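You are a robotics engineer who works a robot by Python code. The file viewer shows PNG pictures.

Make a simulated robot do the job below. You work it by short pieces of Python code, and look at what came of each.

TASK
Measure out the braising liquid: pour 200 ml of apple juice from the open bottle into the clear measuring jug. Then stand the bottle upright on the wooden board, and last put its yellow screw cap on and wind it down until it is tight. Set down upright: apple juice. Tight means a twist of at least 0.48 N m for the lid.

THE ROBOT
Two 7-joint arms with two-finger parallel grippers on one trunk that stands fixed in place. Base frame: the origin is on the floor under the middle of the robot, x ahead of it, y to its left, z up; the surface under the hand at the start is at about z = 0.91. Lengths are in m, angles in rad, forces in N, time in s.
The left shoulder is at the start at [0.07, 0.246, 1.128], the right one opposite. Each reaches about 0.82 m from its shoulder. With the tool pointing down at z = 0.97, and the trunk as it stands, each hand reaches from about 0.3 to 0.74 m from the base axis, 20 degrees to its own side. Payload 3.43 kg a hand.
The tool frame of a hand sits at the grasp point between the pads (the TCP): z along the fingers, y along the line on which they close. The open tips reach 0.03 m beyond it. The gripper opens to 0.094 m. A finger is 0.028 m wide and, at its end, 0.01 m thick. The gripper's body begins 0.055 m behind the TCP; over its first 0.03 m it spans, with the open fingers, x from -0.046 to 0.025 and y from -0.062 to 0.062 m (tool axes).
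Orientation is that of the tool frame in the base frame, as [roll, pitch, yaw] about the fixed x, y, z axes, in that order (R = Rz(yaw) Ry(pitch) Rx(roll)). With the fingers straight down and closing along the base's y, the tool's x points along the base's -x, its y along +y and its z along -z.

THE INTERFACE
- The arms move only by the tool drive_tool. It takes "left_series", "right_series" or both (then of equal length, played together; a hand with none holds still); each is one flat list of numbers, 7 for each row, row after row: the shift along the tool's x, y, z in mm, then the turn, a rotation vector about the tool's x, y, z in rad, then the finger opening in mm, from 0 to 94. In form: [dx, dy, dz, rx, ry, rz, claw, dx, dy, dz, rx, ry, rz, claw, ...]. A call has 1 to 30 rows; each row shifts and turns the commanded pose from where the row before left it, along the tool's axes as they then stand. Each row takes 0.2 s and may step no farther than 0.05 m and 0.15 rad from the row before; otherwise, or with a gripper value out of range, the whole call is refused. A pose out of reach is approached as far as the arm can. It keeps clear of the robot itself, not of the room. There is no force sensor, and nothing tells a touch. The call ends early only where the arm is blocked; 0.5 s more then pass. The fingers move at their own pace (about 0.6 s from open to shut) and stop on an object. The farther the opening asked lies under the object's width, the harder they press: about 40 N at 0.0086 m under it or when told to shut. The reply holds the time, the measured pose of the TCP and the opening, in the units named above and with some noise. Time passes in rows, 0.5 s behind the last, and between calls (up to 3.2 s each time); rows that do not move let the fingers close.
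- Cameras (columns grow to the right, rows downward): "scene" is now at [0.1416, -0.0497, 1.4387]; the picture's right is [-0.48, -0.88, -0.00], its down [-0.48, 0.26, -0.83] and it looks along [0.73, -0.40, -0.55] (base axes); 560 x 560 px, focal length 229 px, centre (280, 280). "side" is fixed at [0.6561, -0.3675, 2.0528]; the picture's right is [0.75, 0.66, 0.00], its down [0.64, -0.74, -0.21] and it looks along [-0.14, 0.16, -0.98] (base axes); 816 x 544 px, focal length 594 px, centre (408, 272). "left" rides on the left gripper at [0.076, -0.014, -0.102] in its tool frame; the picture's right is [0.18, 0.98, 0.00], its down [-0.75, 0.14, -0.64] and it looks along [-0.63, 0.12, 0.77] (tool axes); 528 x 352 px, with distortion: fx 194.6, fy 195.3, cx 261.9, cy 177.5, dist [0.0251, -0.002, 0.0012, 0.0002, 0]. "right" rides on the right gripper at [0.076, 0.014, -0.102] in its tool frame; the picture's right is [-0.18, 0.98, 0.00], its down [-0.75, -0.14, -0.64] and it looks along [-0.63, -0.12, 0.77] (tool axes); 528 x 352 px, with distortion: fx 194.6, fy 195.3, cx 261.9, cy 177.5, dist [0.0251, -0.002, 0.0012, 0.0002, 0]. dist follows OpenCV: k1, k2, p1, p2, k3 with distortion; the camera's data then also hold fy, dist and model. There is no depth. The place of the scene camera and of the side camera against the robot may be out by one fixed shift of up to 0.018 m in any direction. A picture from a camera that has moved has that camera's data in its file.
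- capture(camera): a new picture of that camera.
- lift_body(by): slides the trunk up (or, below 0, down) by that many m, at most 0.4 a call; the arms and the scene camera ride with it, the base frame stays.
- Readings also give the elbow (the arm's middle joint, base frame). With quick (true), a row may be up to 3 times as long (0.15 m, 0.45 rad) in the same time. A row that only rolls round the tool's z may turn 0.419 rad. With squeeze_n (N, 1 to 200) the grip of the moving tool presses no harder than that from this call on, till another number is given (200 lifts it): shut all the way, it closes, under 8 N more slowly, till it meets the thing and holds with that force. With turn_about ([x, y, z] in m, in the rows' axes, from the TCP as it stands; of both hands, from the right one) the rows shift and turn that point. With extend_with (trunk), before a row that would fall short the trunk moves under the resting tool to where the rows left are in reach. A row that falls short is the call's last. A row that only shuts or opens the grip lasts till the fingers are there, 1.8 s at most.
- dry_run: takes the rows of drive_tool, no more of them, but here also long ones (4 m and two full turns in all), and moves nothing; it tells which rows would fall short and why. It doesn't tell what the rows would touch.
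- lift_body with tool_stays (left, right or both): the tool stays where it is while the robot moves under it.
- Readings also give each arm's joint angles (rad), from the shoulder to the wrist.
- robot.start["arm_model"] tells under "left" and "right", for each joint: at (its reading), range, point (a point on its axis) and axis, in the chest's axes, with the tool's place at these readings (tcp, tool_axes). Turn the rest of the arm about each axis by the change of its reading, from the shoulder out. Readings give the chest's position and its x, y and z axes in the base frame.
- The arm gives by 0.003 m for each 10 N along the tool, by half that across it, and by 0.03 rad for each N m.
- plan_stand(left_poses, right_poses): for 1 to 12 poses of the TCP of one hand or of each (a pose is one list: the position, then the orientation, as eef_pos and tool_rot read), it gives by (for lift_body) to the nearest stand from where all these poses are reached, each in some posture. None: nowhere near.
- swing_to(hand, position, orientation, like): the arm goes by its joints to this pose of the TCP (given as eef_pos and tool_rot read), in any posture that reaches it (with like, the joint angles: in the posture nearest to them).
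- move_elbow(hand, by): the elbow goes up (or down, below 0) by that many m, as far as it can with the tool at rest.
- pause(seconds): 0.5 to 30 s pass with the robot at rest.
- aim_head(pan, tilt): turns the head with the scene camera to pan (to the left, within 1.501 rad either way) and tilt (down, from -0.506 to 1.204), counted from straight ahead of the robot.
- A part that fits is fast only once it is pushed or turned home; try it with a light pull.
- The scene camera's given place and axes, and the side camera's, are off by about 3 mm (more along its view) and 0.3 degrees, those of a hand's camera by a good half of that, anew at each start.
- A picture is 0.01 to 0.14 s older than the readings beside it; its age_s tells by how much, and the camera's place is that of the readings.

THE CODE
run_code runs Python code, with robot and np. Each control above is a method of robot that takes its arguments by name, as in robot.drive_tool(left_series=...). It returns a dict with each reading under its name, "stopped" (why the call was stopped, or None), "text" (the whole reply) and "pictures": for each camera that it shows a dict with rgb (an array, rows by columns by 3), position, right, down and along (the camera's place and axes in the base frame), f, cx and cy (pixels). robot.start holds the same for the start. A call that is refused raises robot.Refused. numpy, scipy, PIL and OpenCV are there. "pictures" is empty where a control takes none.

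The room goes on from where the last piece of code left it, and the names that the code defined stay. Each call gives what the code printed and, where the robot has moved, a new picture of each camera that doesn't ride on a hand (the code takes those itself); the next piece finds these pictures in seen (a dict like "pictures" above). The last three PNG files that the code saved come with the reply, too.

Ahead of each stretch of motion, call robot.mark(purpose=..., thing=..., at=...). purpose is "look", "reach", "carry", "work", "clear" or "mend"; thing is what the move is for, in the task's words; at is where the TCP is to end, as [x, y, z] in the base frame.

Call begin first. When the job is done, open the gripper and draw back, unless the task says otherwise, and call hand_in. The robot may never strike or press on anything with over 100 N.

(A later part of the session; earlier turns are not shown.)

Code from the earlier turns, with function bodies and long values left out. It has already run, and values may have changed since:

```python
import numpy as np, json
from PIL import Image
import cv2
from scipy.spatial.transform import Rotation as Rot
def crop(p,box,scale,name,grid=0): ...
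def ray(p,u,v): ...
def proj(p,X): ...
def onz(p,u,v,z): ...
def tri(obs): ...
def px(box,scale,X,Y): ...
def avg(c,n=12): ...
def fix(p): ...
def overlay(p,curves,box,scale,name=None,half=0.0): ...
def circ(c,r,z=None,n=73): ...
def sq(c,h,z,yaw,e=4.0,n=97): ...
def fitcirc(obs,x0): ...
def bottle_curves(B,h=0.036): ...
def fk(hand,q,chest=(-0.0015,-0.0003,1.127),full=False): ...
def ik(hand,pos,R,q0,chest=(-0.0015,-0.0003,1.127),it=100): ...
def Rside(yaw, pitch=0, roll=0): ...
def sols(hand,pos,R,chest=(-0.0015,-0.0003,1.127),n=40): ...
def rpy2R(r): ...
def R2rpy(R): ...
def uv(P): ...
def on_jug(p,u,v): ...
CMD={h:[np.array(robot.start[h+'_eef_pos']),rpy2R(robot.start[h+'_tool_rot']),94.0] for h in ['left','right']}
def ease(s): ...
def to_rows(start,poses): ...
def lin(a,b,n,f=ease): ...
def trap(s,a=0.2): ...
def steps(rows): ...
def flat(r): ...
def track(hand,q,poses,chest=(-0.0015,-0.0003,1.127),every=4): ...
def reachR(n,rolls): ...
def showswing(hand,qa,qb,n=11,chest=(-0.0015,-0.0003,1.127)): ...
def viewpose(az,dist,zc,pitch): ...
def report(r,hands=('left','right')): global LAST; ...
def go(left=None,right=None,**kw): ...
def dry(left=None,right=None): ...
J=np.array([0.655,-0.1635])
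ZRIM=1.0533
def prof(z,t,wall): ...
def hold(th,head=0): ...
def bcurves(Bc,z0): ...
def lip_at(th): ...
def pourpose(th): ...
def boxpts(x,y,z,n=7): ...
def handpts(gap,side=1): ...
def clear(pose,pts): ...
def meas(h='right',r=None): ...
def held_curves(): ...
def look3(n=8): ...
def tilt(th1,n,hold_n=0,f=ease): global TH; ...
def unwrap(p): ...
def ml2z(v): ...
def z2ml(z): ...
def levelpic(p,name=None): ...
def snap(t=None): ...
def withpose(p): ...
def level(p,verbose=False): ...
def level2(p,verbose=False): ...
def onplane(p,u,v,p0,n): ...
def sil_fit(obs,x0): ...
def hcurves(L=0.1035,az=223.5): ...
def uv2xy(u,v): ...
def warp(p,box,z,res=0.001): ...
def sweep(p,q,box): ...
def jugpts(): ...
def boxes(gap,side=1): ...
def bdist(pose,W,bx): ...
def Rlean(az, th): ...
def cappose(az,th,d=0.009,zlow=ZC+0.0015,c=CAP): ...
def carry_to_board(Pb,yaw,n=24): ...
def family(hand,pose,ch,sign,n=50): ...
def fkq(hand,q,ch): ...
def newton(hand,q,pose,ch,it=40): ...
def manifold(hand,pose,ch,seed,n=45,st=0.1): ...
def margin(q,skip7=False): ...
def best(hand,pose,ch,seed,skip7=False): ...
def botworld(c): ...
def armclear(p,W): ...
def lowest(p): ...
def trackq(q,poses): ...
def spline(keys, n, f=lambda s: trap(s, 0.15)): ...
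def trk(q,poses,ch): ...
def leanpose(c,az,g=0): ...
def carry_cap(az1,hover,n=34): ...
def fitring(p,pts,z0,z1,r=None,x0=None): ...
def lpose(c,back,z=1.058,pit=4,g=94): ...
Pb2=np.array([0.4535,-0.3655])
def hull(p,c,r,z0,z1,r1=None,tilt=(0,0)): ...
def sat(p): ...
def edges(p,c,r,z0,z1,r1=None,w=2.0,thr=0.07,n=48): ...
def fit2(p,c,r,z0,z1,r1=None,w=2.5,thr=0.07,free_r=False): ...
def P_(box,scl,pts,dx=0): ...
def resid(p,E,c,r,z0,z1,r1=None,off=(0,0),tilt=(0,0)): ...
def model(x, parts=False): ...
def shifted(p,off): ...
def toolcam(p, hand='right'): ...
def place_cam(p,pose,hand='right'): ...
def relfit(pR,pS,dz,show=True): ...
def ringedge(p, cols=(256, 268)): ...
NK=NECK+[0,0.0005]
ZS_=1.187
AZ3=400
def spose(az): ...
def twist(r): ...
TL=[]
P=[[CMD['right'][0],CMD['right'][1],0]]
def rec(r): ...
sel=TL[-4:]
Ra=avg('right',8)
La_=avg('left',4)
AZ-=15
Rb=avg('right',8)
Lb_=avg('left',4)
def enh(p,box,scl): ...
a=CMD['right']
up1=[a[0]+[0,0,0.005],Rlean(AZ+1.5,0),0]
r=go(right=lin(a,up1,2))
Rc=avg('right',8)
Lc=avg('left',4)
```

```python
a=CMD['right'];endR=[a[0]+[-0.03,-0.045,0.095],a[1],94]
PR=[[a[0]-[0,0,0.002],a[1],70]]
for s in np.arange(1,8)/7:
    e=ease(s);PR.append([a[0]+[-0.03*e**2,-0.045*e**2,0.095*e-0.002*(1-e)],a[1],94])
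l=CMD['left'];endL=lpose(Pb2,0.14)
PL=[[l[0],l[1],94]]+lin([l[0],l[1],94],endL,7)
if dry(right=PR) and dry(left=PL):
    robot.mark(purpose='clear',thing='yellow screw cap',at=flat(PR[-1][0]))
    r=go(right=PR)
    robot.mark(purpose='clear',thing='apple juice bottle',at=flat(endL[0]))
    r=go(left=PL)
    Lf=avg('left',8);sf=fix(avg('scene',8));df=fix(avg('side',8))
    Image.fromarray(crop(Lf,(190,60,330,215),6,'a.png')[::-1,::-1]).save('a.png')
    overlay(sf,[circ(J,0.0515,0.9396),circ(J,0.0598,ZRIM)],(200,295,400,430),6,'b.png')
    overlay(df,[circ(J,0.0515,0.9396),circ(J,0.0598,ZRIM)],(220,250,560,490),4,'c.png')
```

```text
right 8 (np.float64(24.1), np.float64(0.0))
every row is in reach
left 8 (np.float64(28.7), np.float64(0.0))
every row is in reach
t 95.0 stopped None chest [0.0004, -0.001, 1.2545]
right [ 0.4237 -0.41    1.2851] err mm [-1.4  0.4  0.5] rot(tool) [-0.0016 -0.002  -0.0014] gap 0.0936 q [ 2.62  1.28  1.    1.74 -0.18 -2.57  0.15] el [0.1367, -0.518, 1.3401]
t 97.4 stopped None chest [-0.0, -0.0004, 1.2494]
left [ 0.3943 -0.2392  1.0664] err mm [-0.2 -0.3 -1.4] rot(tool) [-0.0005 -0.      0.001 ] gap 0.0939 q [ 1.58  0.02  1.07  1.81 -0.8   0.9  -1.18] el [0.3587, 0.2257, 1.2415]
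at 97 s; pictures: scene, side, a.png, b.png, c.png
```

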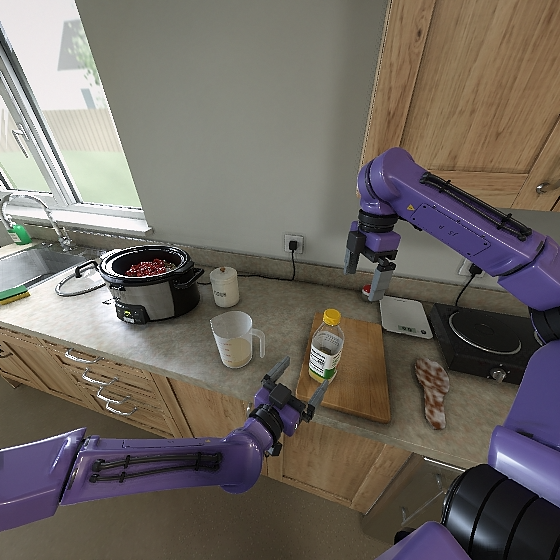

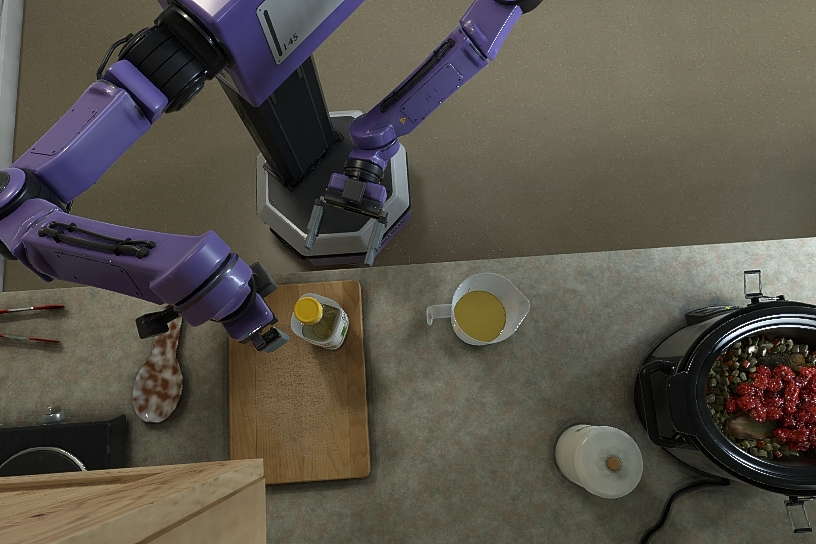

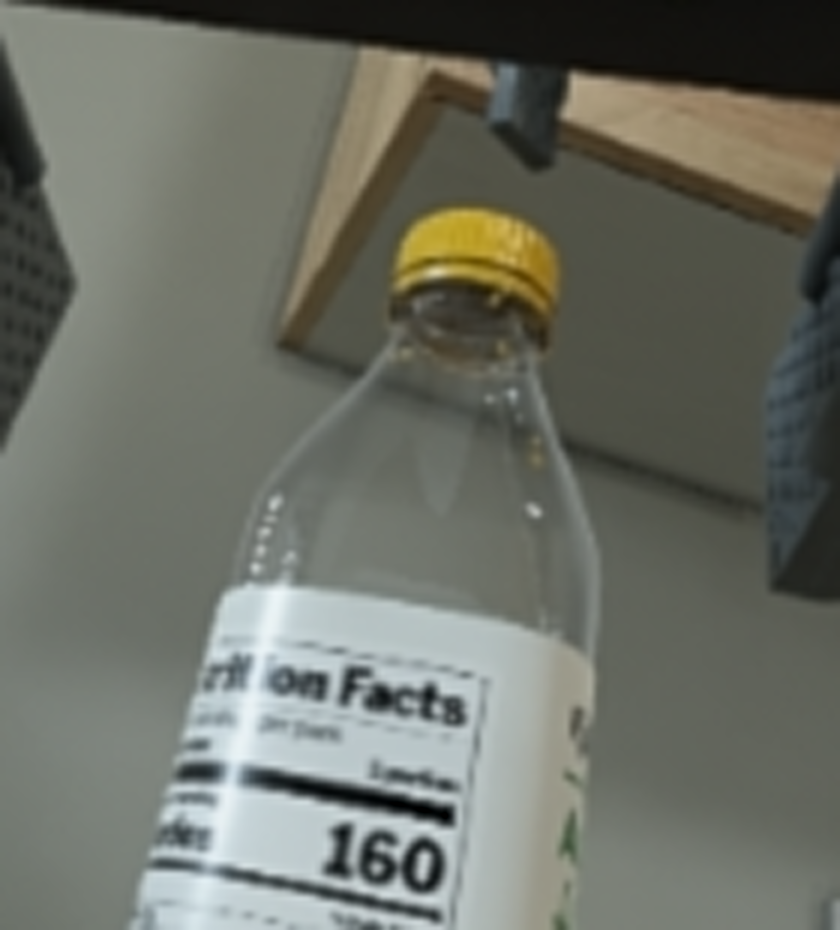

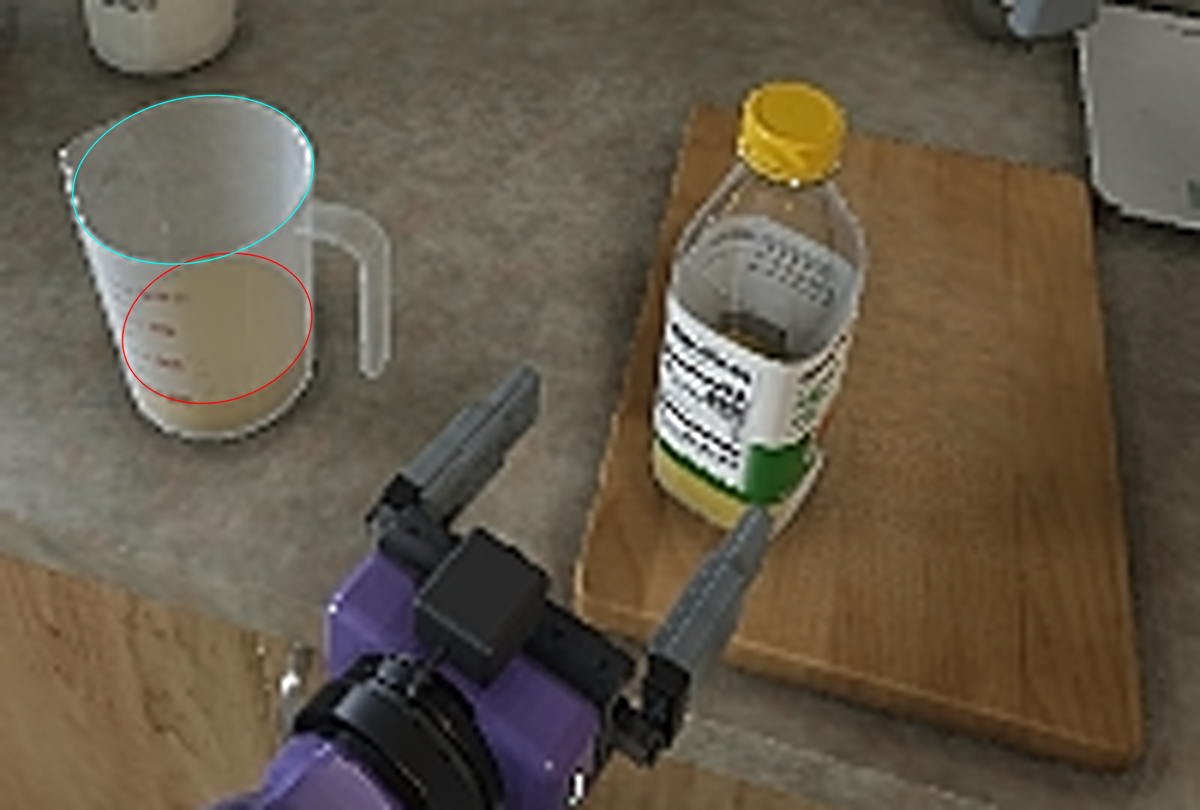

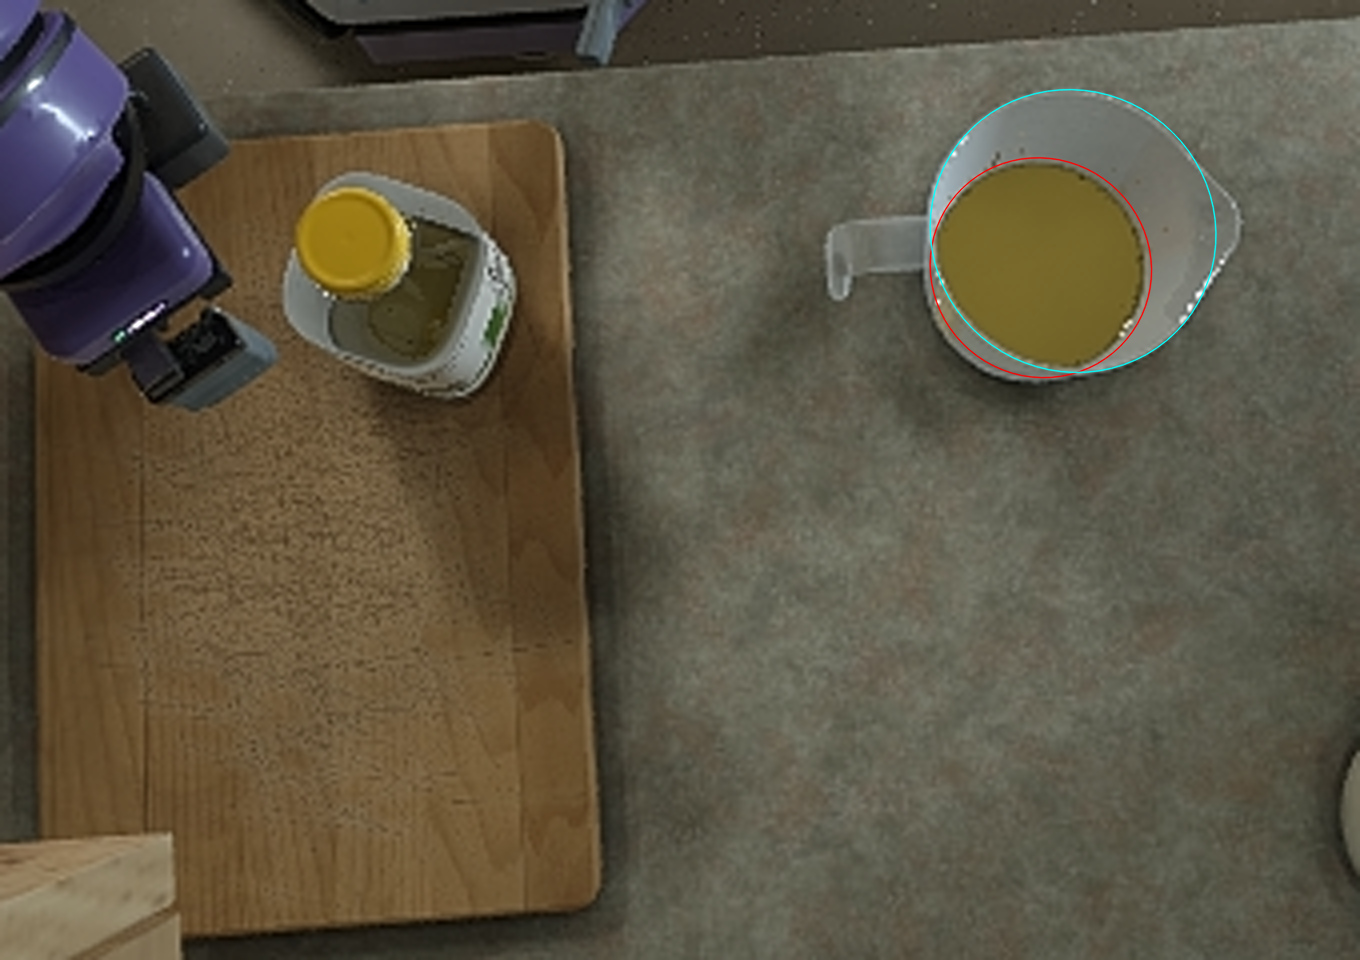

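Request:
hand_in()

```text
Handed in.
```

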